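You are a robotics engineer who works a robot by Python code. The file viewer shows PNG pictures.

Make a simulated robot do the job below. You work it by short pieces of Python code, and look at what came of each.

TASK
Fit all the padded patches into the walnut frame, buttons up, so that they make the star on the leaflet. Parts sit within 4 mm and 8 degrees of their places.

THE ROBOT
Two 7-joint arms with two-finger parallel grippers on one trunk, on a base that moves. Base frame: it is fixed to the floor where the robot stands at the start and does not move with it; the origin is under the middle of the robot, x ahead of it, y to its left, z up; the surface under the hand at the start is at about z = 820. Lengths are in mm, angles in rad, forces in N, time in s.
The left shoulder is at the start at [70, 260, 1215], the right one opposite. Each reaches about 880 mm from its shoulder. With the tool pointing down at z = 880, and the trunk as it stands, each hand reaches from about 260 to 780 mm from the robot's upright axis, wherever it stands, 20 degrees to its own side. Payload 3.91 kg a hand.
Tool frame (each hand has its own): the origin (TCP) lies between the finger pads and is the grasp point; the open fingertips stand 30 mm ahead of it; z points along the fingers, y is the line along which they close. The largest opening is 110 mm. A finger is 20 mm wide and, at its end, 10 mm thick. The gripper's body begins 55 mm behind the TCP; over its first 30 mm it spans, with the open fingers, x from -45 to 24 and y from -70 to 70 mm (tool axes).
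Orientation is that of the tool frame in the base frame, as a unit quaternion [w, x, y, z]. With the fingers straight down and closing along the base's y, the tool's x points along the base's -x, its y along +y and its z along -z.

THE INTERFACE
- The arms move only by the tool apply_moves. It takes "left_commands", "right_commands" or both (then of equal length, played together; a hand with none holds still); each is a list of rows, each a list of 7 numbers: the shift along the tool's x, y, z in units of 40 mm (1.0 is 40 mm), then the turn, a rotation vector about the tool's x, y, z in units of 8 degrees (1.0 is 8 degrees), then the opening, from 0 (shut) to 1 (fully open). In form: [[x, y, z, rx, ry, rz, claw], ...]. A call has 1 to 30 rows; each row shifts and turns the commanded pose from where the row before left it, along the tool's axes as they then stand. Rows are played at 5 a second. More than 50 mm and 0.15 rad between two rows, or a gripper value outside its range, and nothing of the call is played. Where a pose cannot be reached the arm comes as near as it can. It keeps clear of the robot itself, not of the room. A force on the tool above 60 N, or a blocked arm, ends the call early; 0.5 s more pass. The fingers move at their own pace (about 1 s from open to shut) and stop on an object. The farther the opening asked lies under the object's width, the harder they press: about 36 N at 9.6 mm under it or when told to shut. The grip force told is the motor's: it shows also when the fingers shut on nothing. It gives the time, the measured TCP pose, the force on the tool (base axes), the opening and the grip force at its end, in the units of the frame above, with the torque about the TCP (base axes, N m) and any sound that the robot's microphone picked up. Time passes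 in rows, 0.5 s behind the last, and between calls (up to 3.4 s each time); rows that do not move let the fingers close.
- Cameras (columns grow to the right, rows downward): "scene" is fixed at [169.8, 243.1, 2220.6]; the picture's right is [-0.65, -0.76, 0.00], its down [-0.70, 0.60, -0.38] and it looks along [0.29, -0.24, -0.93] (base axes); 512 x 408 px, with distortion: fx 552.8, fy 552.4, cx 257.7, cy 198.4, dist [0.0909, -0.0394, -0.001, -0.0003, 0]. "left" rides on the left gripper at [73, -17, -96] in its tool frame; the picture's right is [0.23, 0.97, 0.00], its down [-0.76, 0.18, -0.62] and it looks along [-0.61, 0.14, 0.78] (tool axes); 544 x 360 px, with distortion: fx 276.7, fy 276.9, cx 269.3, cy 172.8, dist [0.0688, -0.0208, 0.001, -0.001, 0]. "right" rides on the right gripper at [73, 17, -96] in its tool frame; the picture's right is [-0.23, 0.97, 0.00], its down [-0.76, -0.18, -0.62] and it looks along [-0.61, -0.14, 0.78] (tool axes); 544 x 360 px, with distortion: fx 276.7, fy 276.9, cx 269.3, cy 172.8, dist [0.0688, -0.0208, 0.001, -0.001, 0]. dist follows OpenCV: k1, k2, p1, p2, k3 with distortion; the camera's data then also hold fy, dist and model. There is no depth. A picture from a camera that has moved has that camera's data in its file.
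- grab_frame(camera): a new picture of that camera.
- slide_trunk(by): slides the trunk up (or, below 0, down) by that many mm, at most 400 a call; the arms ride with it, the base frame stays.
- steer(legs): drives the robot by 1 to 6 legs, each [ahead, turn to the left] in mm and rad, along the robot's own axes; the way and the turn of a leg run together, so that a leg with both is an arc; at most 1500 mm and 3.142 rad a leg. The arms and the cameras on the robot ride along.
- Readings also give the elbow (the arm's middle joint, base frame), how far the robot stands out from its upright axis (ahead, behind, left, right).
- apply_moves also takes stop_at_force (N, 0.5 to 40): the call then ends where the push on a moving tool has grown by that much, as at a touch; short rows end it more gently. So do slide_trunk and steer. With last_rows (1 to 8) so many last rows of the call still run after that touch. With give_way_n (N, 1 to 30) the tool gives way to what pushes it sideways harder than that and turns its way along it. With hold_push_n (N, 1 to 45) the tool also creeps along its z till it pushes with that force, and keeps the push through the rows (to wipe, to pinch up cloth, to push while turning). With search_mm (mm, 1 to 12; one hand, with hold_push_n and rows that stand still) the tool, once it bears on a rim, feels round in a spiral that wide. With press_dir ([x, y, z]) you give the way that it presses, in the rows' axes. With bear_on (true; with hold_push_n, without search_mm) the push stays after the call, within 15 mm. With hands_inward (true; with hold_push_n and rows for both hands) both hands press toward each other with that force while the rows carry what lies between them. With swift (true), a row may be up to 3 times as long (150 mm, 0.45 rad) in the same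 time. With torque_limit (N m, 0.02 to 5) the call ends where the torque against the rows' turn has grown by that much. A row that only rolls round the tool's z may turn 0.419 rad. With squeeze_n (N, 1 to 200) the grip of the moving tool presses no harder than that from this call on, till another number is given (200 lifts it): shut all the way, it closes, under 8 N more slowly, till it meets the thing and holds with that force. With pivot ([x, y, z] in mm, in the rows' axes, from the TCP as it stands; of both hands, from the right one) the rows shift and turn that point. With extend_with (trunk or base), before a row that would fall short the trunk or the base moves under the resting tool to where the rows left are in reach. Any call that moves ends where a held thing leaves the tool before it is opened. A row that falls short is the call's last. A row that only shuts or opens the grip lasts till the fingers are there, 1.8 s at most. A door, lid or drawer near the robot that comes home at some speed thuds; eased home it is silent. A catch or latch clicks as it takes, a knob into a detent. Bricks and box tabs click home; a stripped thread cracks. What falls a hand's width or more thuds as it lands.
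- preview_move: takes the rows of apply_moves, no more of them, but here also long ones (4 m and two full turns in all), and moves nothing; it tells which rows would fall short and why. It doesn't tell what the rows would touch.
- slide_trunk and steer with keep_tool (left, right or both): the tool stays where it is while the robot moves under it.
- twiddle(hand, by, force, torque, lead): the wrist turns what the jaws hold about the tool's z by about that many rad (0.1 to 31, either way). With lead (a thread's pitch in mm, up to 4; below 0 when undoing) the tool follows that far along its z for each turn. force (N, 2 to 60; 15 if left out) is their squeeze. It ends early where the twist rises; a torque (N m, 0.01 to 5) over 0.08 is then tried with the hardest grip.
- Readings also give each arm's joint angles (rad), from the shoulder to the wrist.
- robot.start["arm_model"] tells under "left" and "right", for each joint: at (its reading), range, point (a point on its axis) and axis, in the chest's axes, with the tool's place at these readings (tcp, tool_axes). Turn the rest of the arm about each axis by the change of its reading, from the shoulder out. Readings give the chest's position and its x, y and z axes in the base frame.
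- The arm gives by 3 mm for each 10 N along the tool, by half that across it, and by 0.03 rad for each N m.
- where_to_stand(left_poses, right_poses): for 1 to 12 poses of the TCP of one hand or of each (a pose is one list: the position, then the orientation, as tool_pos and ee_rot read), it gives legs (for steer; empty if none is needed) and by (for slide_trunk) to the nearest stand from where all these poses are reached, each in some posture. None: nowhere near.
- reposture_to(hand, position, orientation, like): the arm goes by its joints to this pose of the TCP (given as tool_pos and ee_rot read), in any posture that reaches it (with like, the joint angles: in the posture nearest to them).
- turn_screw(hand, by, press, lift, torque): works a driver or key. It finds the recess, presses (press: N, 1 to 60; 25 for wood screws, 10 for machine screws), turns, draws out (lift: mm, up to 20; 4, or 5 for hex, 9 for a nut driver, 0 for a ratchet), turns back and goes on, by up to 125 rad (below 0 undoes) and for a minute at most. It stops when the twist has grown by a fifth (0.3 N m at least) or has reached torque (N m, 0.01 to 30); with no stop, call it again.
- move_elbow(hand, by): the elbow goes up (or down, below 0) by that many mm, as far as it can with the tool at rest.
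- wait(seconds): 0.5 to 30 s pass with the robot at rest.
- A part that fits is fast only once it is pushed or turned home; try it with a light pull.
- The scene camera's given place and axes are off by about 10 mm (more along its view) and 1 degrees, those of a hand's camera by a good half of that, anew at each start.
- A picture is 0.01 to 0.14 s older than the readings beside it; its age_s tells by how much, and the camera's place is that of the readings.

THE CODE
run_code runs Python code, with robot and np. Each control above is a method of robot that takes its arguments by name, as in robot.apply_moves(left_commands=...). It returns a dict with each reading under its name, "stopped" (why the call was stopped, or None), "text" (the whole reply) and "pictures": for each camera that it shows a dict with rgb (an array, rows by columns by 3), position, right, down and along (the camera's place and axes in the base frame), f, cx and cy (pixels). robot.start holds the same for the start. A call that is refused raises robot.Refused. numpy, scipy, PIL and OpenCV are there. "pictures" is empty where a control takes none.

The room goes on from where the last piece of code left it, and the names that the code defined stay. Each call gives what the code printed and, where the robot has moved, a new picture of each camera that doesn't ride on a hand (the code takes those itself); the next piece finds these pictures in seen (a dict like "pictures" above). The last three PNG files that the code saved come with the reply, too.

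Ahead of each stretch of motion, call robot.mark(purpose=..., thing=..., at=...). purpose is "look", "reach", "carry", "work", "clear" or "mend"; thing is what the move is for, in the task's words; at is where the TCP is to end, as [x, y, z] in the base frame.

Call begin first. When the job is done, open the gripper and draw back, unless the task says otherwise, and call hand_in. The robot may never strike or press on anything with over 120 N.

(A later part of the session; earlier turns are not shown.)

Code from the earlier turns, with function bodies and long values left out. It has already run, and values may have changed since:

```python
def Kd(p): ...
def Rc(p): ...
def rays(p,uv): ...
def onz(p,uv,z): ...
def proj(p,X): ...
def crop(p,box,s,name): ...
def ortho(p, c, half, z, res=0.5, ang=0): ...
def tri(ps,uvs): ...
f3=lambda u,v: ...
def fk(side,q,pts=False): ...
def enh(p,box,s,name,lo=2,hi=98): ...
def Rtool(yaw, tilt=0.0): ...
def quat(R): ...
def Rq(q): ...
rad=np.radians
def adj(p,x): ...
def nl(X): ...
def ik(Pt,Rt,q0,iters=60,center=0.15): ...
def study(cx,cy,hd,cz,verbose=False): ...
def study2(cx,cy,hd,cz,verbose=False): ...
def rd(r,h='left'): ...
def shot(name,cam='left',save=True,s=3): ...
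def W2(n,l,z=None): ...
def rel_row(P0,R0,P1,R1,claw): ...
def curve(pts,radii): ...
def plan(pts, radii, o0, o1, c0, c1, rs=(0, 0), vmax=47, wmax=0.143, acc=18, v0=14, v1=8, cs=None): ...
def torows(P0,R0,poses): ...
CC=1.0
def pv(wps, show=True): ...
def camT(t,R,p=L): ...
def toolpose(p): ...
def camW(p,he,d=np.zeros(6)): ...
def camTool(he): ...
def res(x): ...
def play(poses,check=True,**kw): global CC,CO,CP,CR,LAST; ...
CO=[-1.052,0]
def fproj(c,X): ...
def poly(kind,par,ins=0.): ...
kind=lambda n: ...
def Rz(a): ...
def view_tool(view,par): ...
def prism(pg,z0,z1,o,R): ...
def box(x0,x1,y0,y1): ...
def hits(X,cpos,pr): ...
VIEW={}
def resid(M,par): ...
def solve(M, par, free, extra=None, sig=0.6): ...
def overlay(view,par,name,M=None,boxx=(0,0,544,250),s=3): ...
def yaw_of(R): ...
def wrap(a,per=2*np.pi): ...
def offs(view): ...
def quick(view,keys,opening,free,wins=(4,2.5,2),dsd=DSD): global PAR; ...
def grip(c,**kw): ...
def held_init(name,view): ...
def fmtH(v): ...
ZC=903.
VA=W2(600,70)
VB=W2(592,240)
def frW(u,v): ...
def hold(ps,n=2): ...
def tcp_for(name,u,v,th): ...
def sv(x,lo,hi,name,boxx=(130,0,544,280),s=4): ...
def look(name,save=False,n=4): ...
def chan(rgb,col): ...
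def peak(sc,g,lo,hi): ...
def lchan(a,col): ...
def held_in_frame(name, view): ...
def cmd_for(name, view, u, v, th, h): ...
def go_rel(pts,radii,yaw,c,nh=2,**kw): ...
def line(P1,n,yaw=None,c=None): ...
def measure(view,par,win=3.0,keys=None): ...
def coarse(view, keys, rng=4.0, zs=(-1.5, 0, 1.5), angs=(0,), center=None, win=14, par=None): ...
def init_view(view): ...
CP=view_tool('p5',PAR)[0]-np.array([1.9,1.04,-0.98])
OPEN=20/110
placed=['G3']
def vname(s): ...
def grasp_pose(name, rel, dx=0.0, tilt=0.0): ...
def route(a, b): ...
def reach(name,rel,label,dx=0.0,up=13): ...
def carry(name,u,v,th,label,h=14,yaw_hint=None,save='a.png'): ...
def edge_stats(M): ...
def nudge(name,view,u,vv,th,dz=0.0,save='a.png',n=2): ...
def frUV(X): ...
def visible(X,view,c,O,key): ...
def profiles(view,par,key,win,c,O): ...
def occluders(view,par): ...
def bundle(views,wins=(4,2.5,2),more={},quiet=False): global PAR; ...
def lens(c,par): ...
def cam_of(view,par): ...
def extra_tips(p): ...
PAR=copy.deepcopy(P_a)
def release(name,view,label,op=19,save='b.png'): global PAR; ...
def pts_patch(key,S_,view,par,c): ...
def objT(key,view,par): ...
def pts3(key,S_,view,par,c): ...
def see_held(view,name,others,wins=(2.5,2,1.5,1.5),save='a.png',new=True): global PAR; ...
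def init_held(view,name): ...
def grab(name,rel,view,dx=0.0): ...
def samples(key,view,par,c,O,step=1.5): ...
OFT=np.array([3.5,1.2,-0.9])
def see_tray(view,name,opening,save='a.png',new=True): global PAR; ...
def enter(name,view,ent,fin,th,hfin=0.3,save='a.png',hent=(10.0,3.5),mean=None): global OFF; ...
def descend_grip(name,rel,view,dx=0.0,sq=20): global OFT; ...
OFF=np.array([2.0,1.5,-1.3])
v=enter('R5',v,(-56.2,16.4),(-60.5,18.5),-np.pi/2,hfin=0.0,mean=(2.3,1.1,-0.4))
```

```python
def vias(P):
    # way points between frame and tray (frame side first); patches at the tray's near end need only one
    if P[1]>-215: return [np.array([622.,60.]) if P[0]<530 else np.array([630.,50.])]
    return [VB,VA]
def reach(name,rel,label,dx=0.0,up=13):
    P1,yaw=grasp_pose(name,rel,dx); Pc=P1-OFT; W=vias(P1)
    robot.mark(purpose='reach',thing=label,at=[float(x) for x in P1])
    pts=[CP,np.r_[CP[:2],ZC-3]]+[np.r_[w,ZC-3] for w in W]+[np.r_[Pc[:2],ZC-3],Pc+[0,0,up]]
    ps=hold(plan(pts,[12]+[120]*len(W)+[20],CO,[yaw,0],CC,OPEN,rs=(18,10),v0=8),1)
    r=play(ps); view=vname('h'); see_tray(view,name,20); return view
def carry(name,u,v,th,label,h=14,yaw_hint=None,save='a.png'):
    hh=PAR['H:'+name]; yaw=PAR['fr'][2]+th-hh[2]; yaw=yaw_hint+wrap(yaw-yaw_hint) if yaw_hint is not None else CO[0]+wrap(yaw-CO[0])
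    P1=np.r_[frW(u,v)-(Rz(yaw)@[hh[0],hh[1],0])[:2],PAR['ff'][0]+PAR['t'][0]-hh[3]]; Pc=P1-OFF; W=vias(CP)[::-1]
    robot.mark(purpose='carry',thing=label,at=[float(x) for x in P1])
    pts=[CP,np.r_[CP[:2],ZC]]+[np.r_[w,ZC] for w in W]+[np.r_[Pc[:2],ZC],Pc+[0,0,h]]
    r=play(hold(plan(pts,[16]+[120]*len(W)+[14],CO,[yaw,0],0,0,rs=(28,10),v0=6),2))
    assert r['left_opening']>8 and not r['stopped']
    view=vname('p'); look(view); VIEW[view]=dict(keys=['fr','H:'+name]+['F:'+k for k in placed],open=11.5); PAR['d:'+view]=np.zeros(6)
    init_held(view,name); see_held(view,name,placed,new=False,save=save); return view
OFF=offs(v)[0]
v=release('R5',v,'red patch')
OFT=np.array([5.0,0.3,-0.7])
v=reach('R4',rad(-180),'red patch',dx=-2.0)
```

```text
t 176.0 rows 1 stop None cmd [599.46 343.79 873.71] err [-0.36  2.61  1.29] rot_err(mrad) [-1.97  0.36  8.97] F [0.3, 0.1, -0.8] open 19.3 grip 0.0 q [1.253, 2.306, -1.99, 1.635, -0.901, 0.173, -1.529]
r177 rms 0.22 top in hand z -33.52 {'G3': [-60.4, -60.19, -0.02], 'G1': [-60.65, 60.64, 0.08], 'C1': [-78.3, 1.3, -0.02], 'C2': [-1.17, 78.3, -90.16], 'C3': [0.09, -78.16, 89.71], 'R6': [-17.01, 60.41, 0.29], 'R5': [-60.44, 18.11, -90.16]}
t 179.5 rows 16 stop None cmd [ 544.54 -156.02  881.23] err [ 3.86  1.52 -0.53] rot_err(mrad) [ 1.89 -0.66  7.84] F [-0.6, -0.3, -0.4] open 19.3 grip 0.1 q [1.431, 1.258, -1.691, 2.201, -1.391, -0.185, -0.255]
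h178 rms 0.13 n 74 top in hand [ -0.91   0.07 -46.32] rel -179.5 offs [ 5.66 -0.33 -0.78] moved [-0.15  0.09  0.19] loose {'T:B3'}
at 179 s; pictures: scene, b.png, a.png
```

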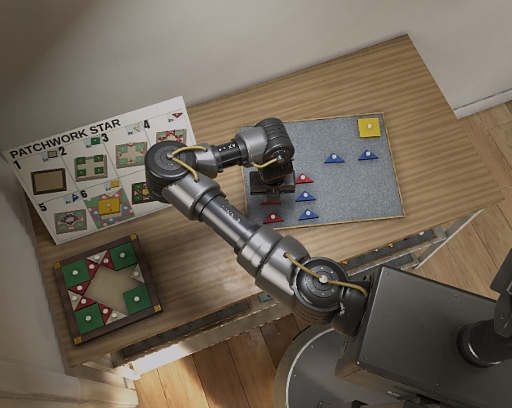

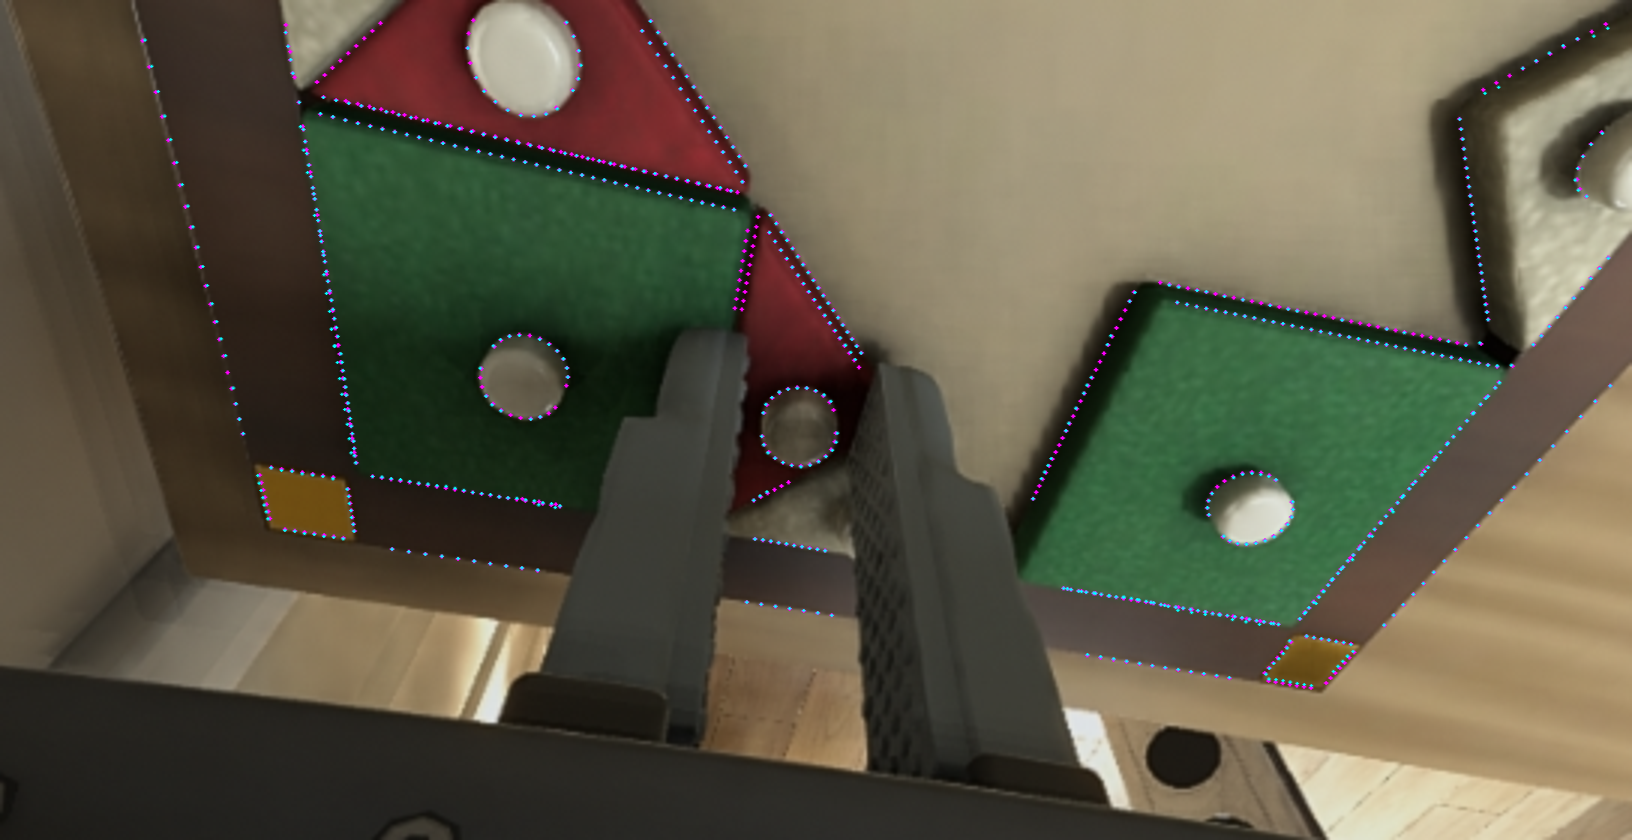

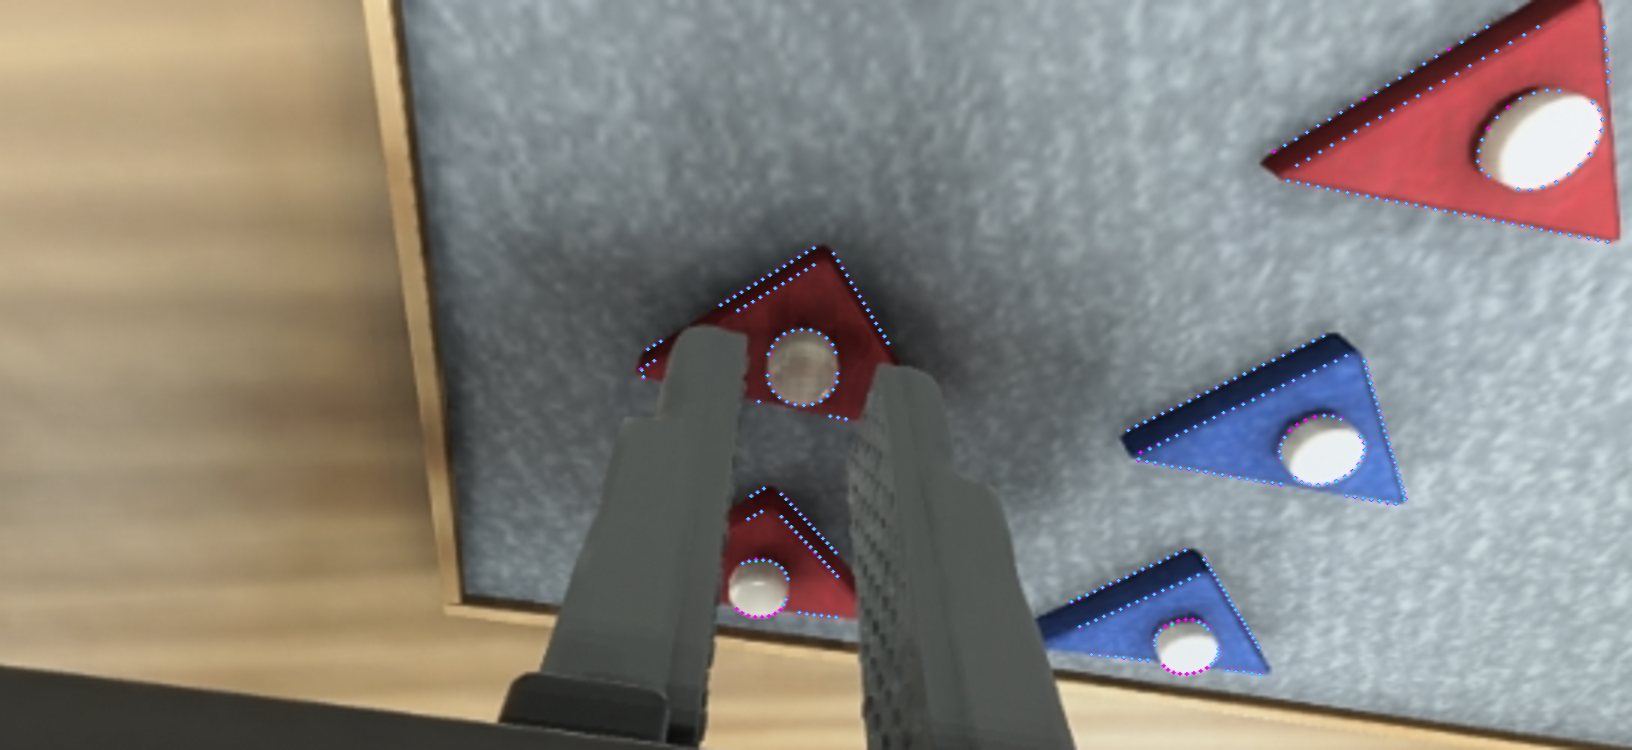

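```python
grab('R4',rad(-180),v,dx=-2.0)
OFF=np.array([0.8,2.4,-1.2])
v=carry('R4',-57.0,-16.2,np.pi/2,'red patch',h=15,yaw_hint=rad(-110))
```

```text
t 180.3 rows 2 stop None cmd [ 543.72 -155.3   868.22] err [3.08 2.5  0.78] rot_err(mrad) [ 3.1  -3.22  9.4 ] F [-0.2, 0.1, 0.4] open 19.3 grip 0.0 q [1.503, 1.248, -1.834, 2.192, -1.316, -0.206, -0.272]
g179 rms 0.14 n 57 top in hand [ -3.16   0.38 -33.43] rel 179.9 offs [ 4.82  0.79 -0.66] moved [-0.11  0.11  0.04] loose set()
t 181.2 rows 1 stop None cmd [ 543.72 -155.3   868.22] err [3.18 2.4  0.58] rot_err(mrad) [ 1.88 -0.67  9.4 ] F [0.5, -1.0, 0.8] open 10.4 grip 18.2 q [1.501, 1.248, -1.833, 2.19, -1.316, -0.206, -0.274]
c180 rms 0.14 H [  -2.95    0.16 -180.    -33.47    0.48   -0.37]
t 185.3 rows 19 stop None cmd [588.39 306.4  889.28] err [-1.09  1.1   0.12] rot_err(mrad) [ 2.97 -7.69  5.27] F [0.3, -0.1, -0.4] open 10.3 grip 17.8 q [1.358, 2.365, -1.862, 1.787, -1.103, 0.051, 0.126]
p181 rms 0.20 H [  -2.88    0.18 -179.99  -33.53    0.33   -0.35] | in frame [-55.78 -16.67] th 90.33 h 15.07 | d [ 2.4   1.33  0.95 -2.86 -0.78 -0.74] offs [ 1.66  1.57 -1.07]
   shifted to {'G3': [-60.03, -60.43, -0.05], 'G2': [59.82, -60.69, 0.21], 'G0': [60.9, 60.76, 0.28]}
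at 185 s; pictures: scene, b.png, a.png
```

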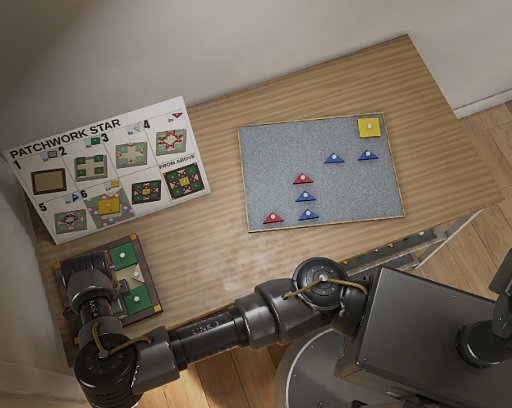

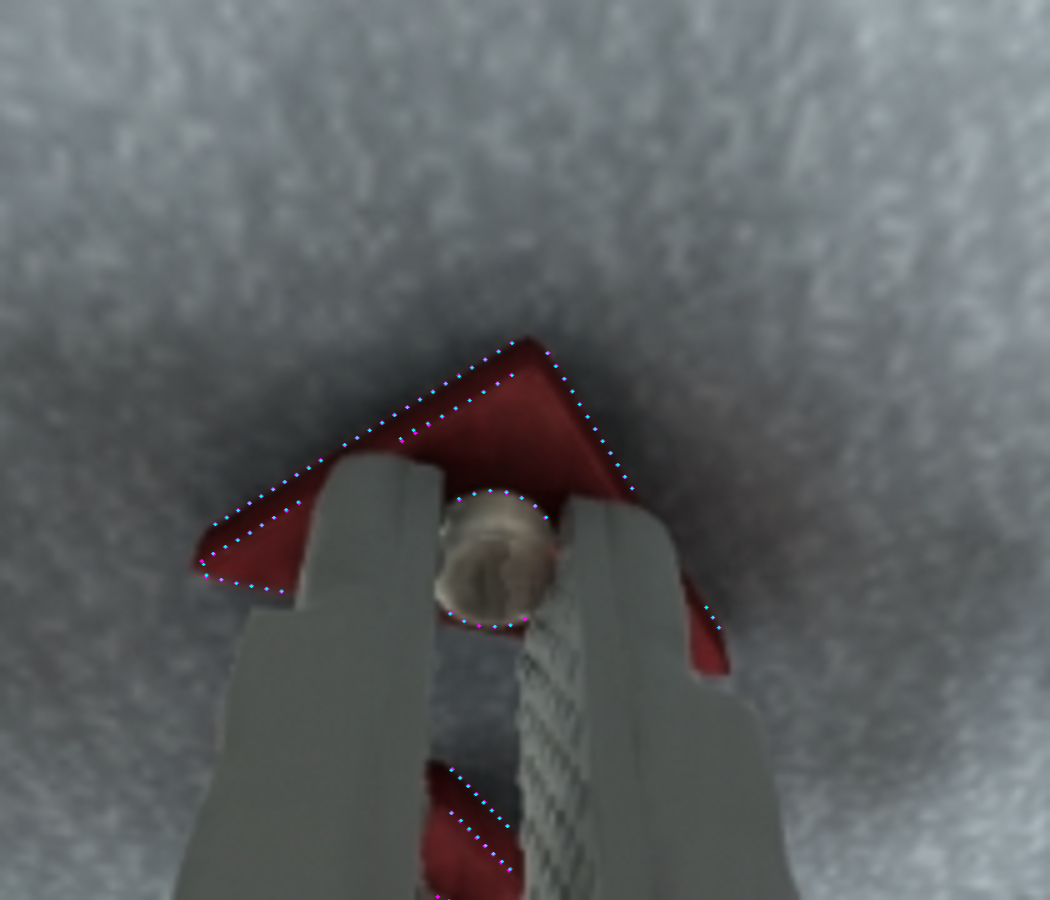

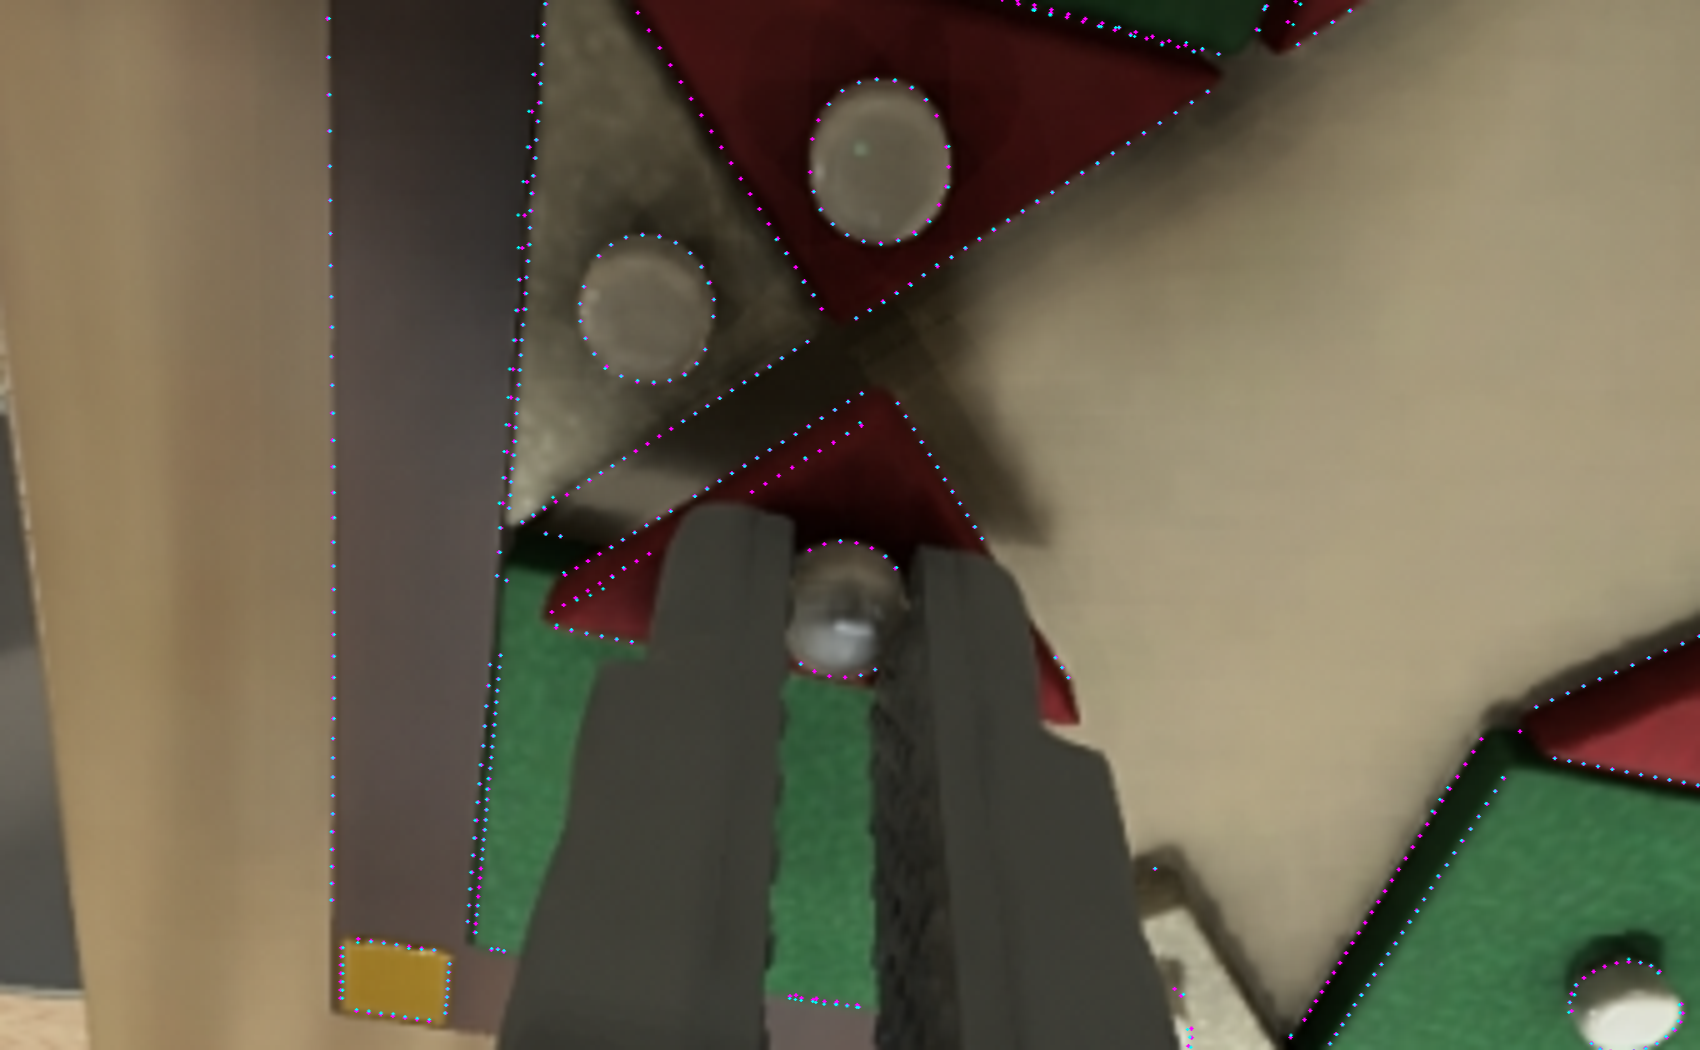

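```python
def fixF(d):
    for k,x in d.items(): PAR['F:'+k]=np.array([x[0],x[1],rad(x[2])])
FIX={'G3':(-60.4,-60.25,0),'G2':(59.3,-60.65,0.05),'G1':(-60.7,60.55,0.1),'G0':(60.4,60.6,0.05),'C0':(78.0,0,180),'C1':(-78.3,1.3,0),'C2':(-1.17,78.1,-90.15),'C3':(0.08,-78.15,89.85),
     'R0':(18.5,60.3,179.6),'R6':(-17.15,60.3,0.3),'R3':(59.9,19.0,-89.95),'R2':(61.0,-17.95,90.2),'R5':(-60.45,18.1,-90.15)}
fixF(FIX)
v=enter('R4',v,(-56.8,-16.2),(-60.6,-18.5),np.pi/2,hfin=0.0,mean=(1.9,2.2,-0.4))
```

```text
t 186.5 rows 6 stop None cmd [583.09 306.12 873.87] err [1.01 1.78 1.73] rot_err(mrad) [-3.77 -5.08 11.02] F [1.5, -0.3, 2.6] open 10.4 grip 18.4 q [1.386, 2.363, -1.915, 1.778, -1.075, 0.037, 0.115]
   torque [0.04, 0.04, -0.04]
e182 rms 0.23 H [  -2.84    0.24 -179.93  -33.42   -0.08    0.42] | in frame [-60.02 -18.18] th 90.35 h -0.02 | d [ 1.47  0.95  0.43 -2.46  1.66  0.07] offs [ 2.51  2.14 -0.85]
   shifted to {'G2': [59.65, -60.71, 0.2], 'G0': [60.77, 60.74, 0.26]}
at 187 s; pictures: scene, a.png
```

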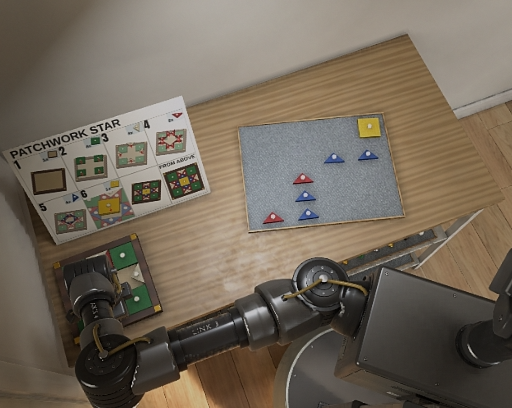

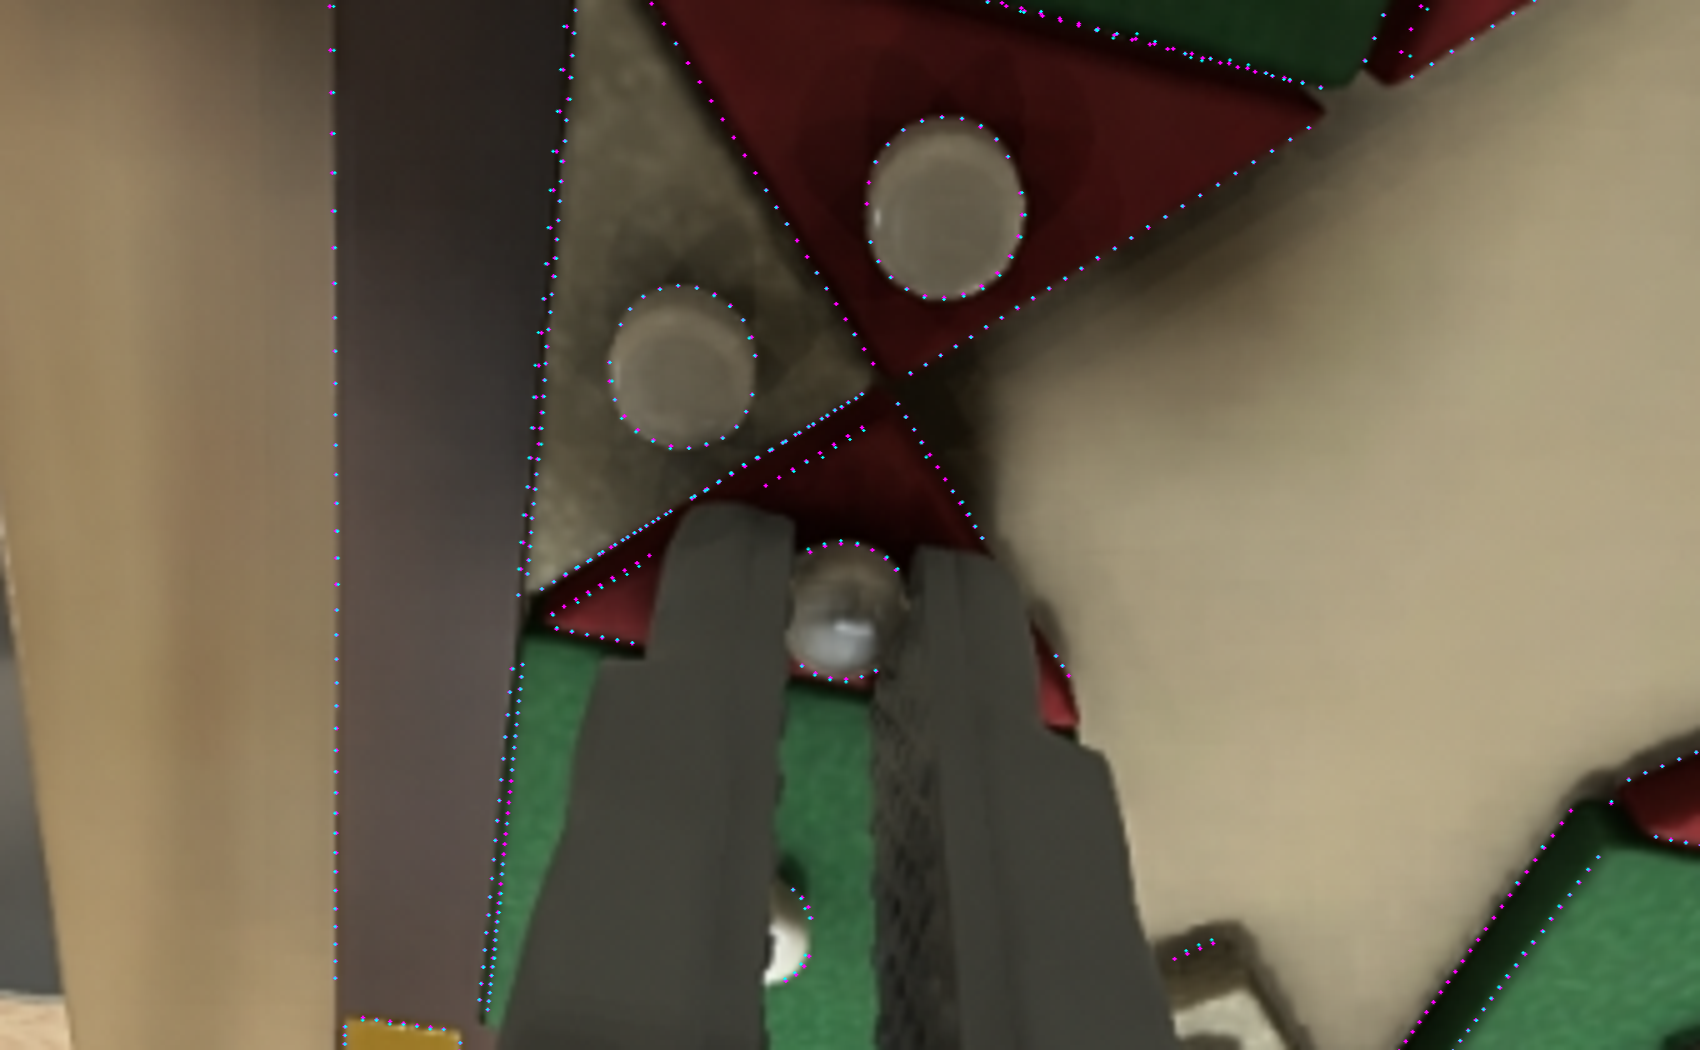

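```python
OFF=offs(v)[0]; fixF(FIX)
v=release('R4',v,'red patch'); fixF(FIX)
v=reach('R7',rad(-90),'red patch',dx=2.0)
```

```text
t 187.1 rows 1 stop None cmd [583.09 306.12 873.87] err [0.51 1.28 1.43] rot_err(mrad) [-0.98 -5.57  8.23] F [1.9, 0.3, 3.3] open 19.2 grip 0.0 q [1.386, 2.365, -1.916, 1.782, -1.075, 0.033, 0.115]
r183 rms 0.23 top in hand z -33.08 {'G3': [-60.45, -60.32, -0.13], 'G2': [59.58, -60.71, 0.12], 'G1': [-60.69, 60.44, 0.02], 'G0': [60.54, 60.64, 0.12], 'C0': [77.99, -0.17, 180.22], 'C1': [-78.1, 1.31, 0.09], 'R0': [18.78, 60.45, 179.8], 'R6': [-17.15, 60.41, 0.26], 'R3': [59.9, 18.9, -90.04], 'R2': [61.05, -17.85, 90.05], 'R5': [-60.49, 18.04, -89.95], 'R4': [-60.61, -18.52, 90.27]}
t 190.3 rows 14 stop None cmd [ 504.19 -124.53  881.22] err [ 2.01 -0.07  1.38] rot_err(mrad) [ 0.1  -4.47  5.25] F [0.7, 0.6, -0.3] open 19.4 grip 0.2 q [1.496, 1.283, -1.798, 2.407, -1.384, -0.239, 1.562]
h184 rms 0.13 n 68 top in hand [  1.     1.45 -48.03] rel -89.7 offs [ 3.63 -0.4   0.94] moved [-0.1  -0.11  0.04] loose set()
at 190 s; pictures: scene, b.png, a.png
```

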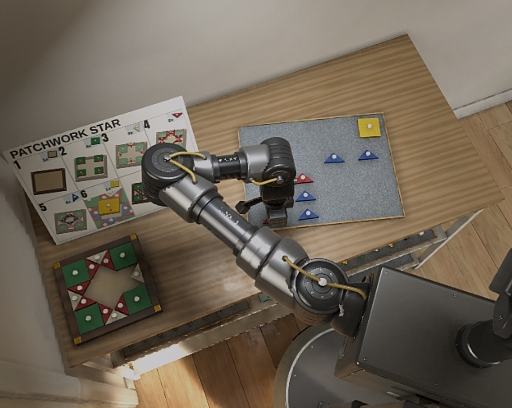

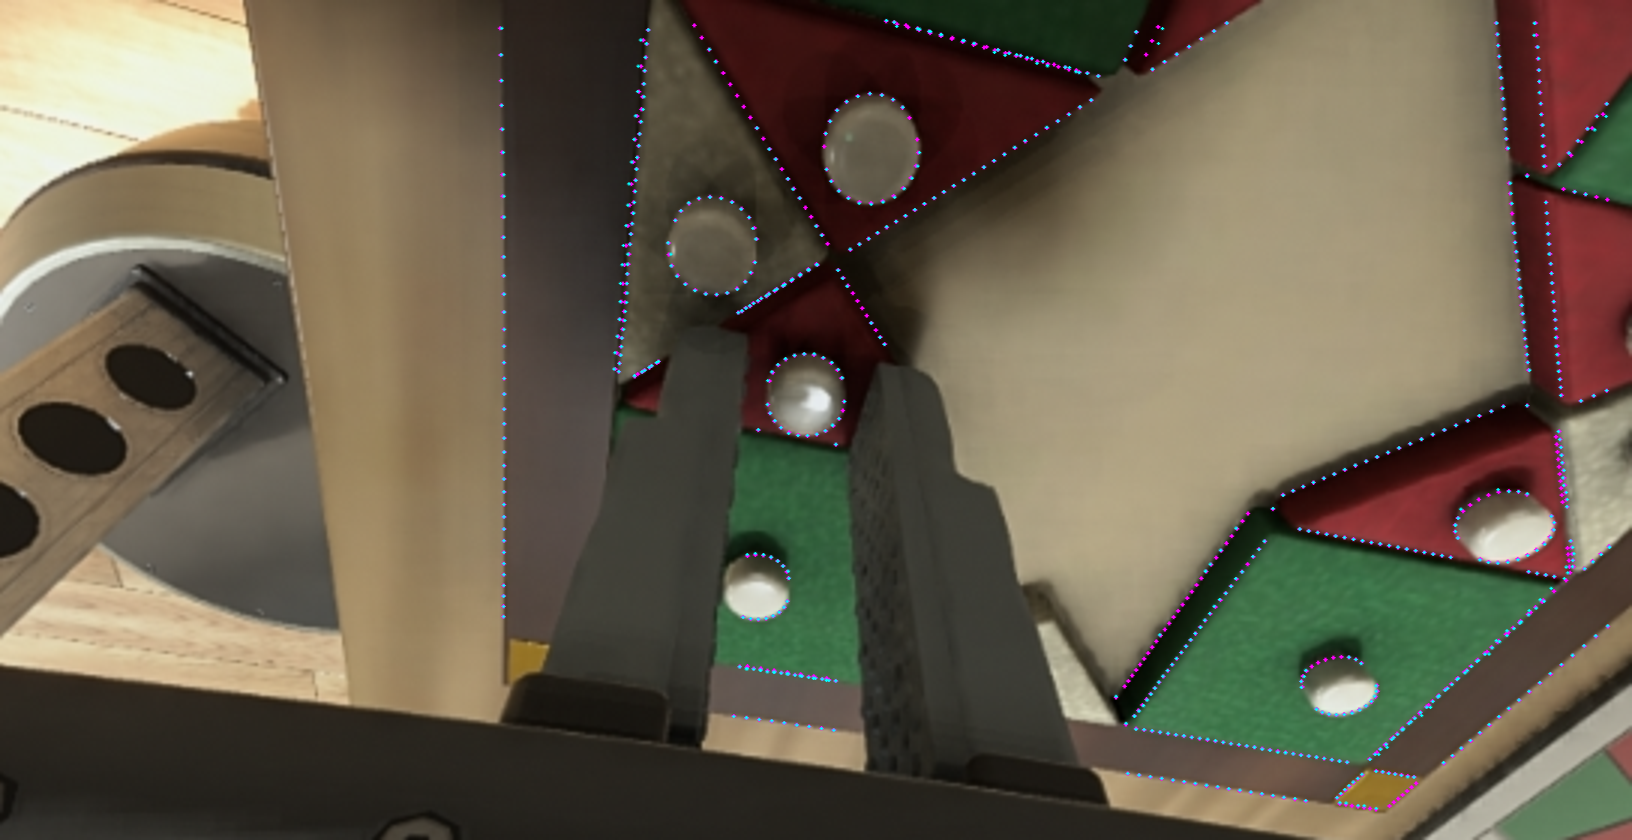

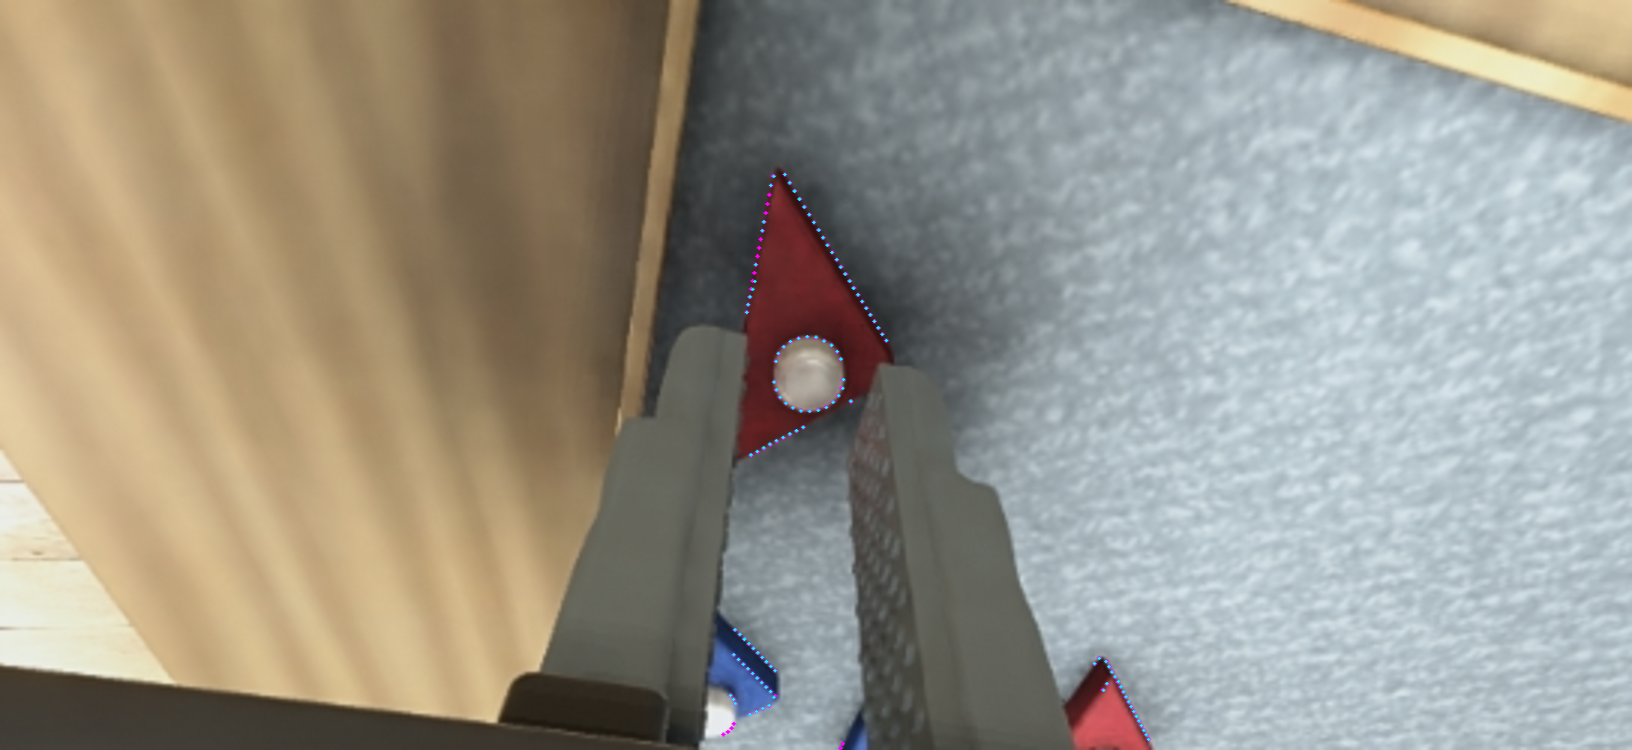

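```python
FIX['R4']=(-60.6,-18.45,90.25); fixF(FIX)
grab('R7',rad(-90),v,dx=2.0)
OFF=np.array([1.0,2.4,-1.2])
v=carry('R7',-16.3,-56.8,0.0,'red patch',h=15,yaw_hint=rad(-110)); fixF(FIX)
```

```text
t 191.2 rows 2 stop None cmd [ 506.12 -124.57  867.36] err [2.48 0.87 0.24] rot_err(mrad) [-2.61 -3.63 10.3 ] F [-0.3, -0.8, 0.7] open 19.4 grip 0.2 q [1.51, 1.278, -1.885, 2.37, -1.318, -0.281, 1.517]
g185 rms 0.11 n 61 top in hand [  3.07  -0.01 -33.16] rel -89.5 offs [ 4.03  0.19 -0.08] moved [-0.08 -0.36 -0.12] loose set()
t 192.2 rows 1 stop None cmd [ 506.12 -124.57  867.36] err [2.78 0.77 0.04] rot_err(mrad) [-2.61 -3.63  5.83] F [-0.5, -0.8, 0.8] open 10.4 grip 18.7 q [1.508, 1.278, -1.883, 2.368, -1.318, -0.279, 1.51]
c186 rms 0.13 H [  3.3    0.1   89.77 -33.14  -0.32  -0.17]
t 195.6 rows 15 stop None cmd [614.99 260.33 888.96] err [-0.79  3.07 -0.36] rot_err(mrad) [-0.96 -5.58  1.32] F [-0.1, 0.8, -1.0] open 10.6 grip 19.4 q [1.251, 2.25, -1.833, 1.831, -1.025, 0.065, 0.288]
p187 rms 0.24 H [  3.31   0.11  83.32 -33.27   0.05  -0.32] | in frame [-17.48 -57.42] th -6.26 h 15.25 | d [ 1.09  0.9   0.36 -0.92 -0.42 -0.68] offs [-0.47  2.23 -0.82]
at 196 s; pictures: scene, b.png, a.png
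```

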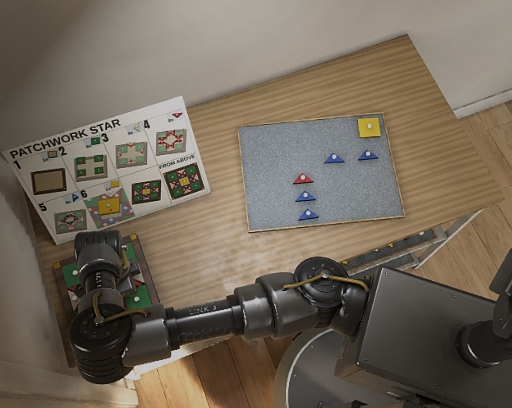

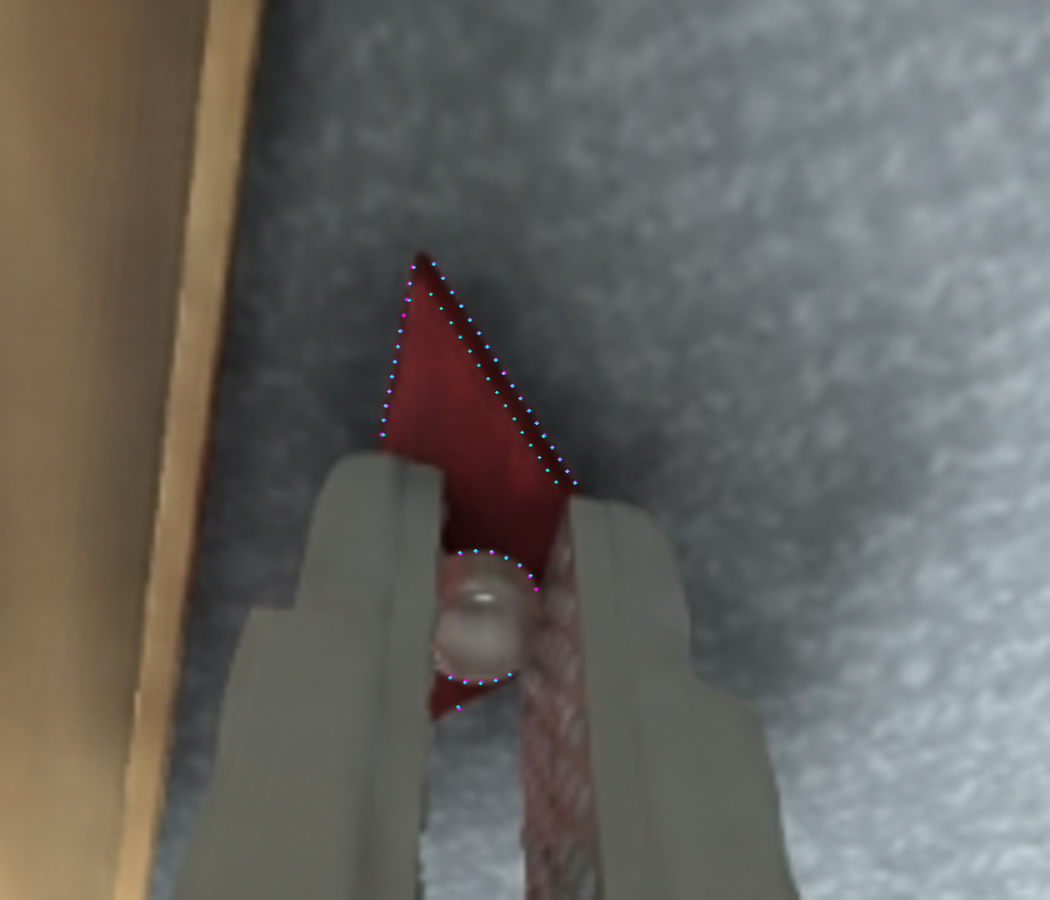

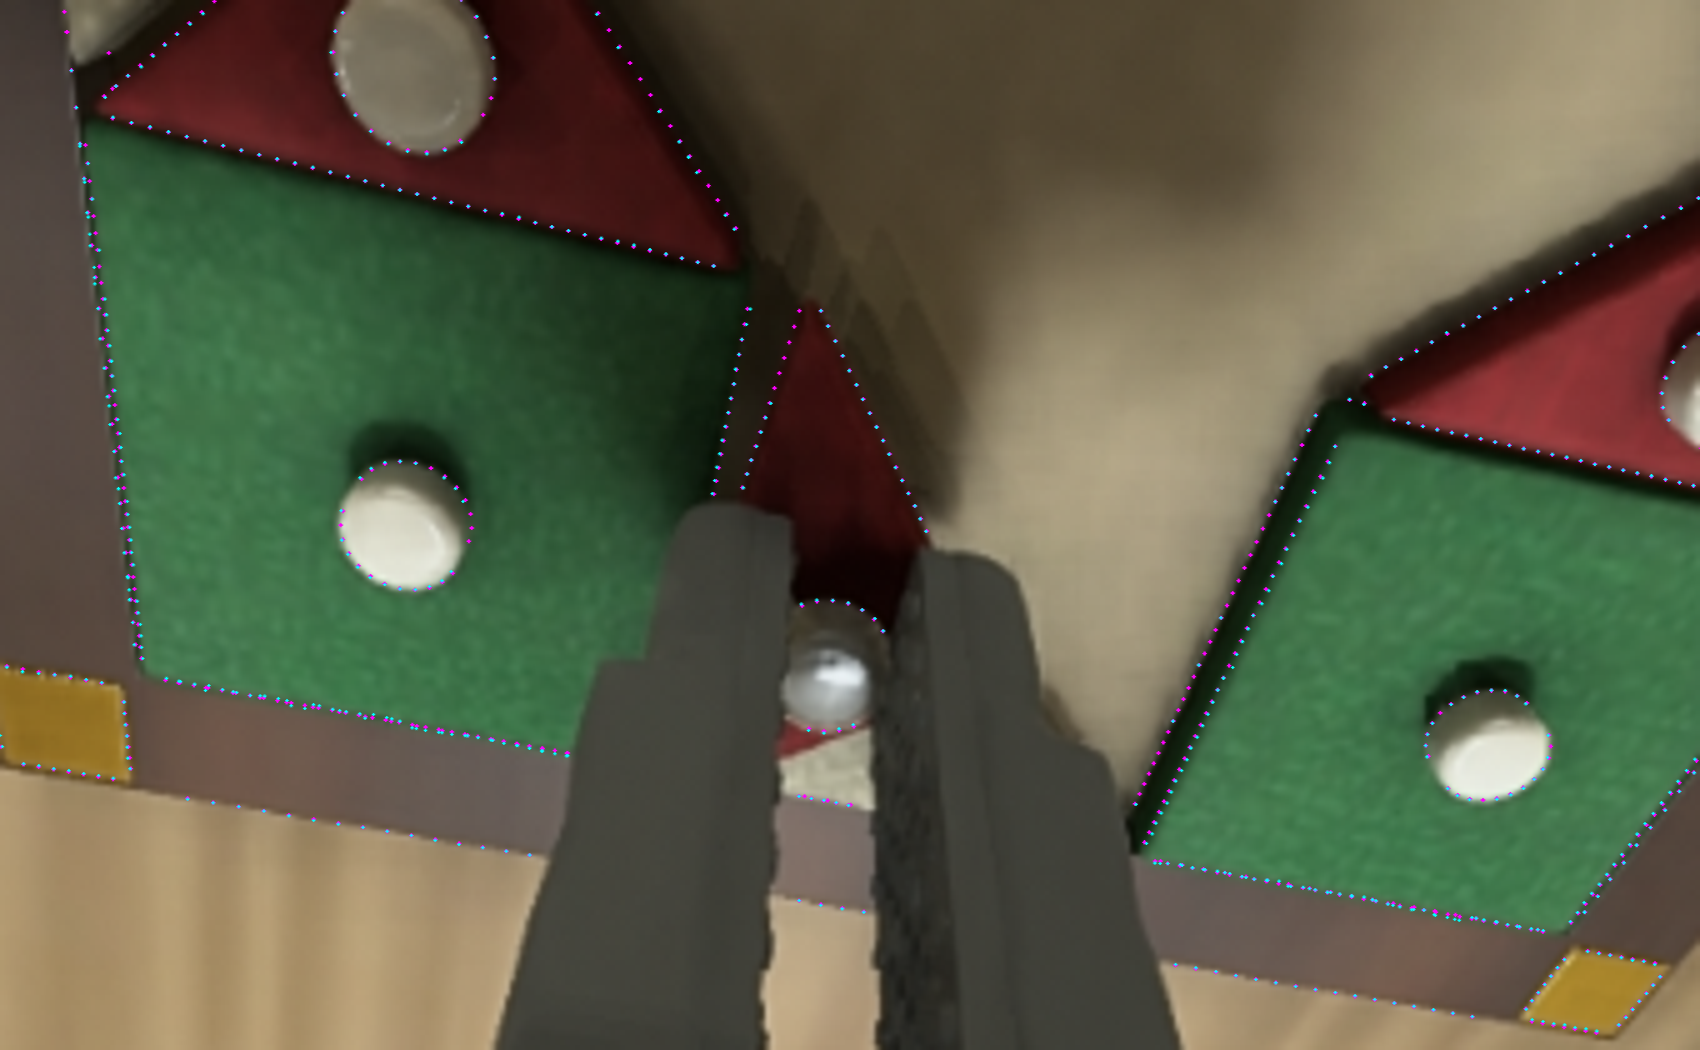

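```python
a=seen['scene']['rgb'].astype(float)
v=enter('R7',v,(-16.0,-56.2),(-18.5,-60.6),0.0,hfin=0.1,hent=(10.5,3.5),mean=(1.5,2.4,-0.5)); fixF(FIX)
```

```text
t 197.2 rows 7 stop None cmd [611.63 257.7  873.64] err [ 1.57  1.9  -0.44] rot_err(mrad) [-0.65 -5.62  2.04] F [1.2, 0.7, 2.2] open 10.6 grip 19.1 q [1.312, 2.236, -1.887, 1.817, -1.026, 0.028, 0.389]
   torque [0.05, -0.03, -0.05]
e188 rms 0.22 H [  3.31   0.14  82.89 -33.12  -0.01  -0.17] | in frame [-16.42 -59.64] th -0.53 h 0.81 | d [ 0.55  0.7  -0.6  -2.37  0.15  0.8 ] offs [ 2.79  2.46 -0.09]
   shifted to {'G2': [59.66, -60.49, 0.06]}
at 197 s; pictures: scene, a.png
```

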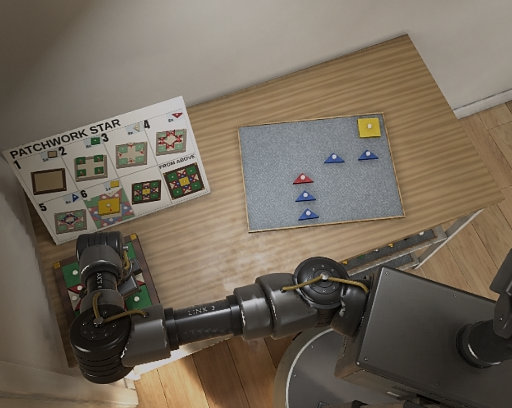

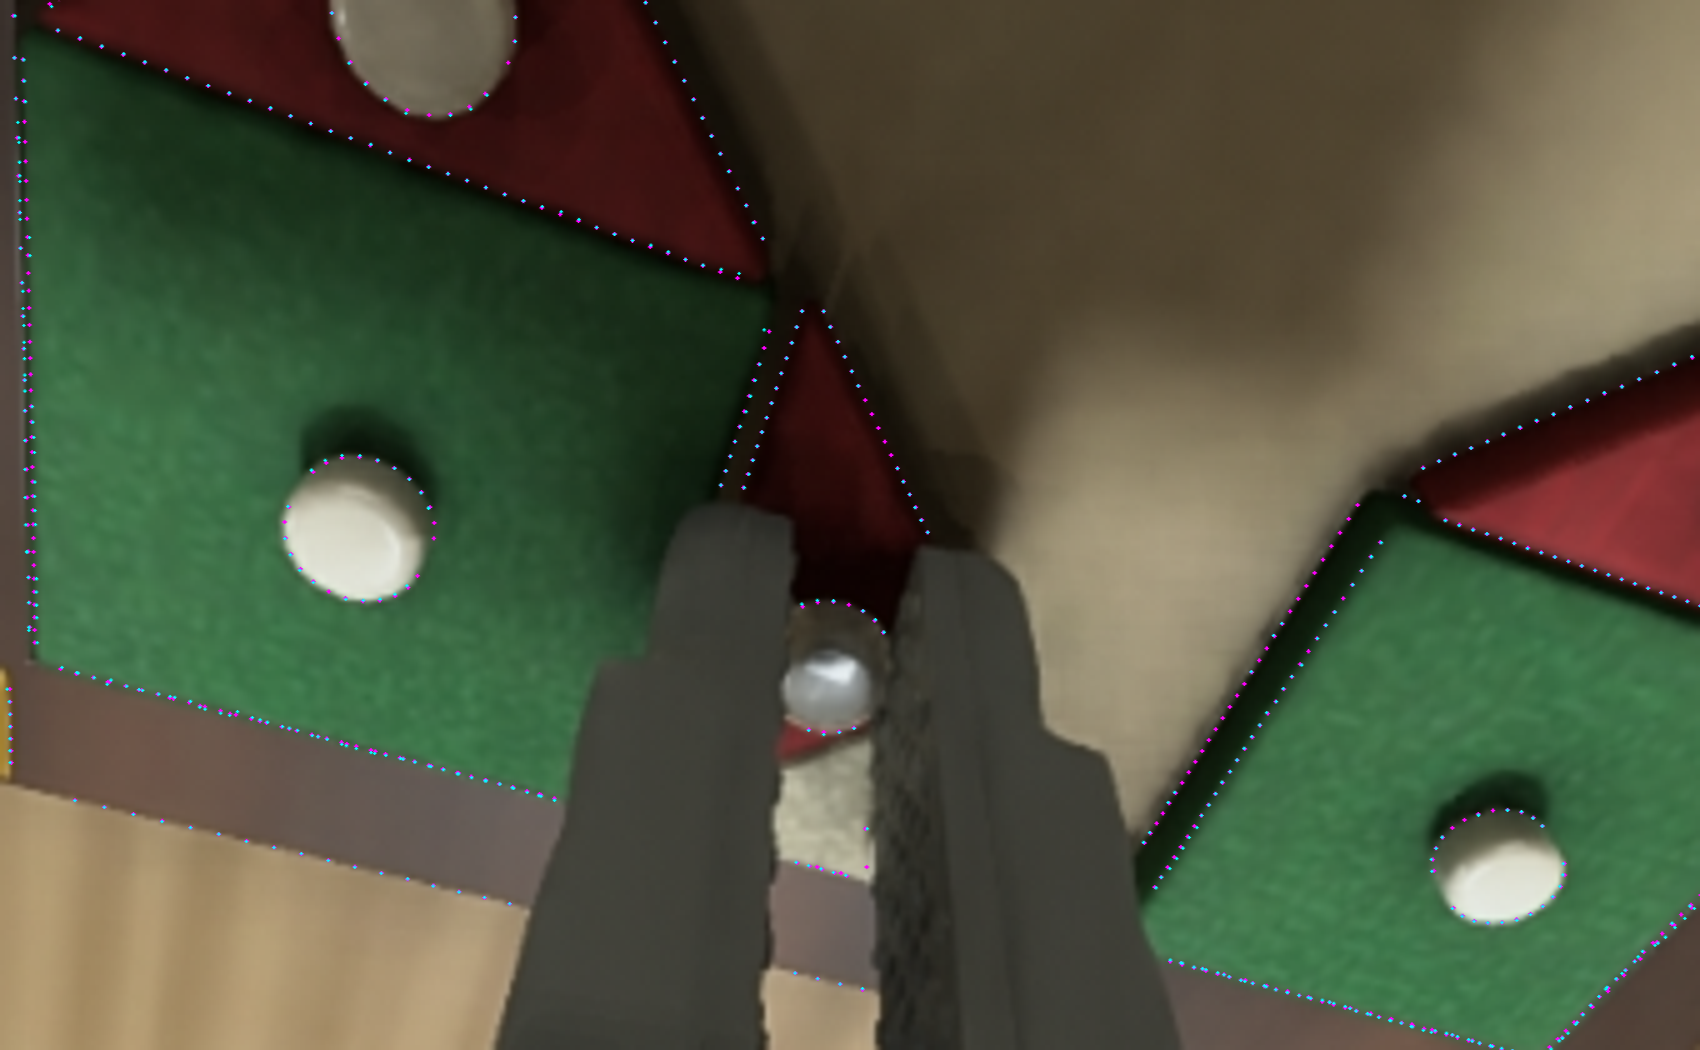

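```python
v=nudge('R7',v,-18.6,-60.4,0.0,dz=0.0); fixF(FIX)
```

```text
t 197.8 rows 3 stop None cmd [609.29 257.73 873.64] err [1.91 1.27 0.86] rot_err(mrad) [ 0.31 -9.99  2.73] F [3.7, 0.4, 4.5] open 10.6 grip 19.6 q [1.314, 2.243, -1.888, 1.829, -1.023, 0.019, 0.401]
   torque [0.04, -0.09, 0.02]
n189 rms 0.23 H [  3.36   0.18  82.88 -33.14   0.08  -0.25] | in frame [-17.69 -60.89] th -0.02 h 0.75 | d [ 1.43  1.99  0.93 -1.17  2.07 -1.63] offs [ 3.29  1.71 -0.14]
at 198 s; pictures: scene, a.png
```

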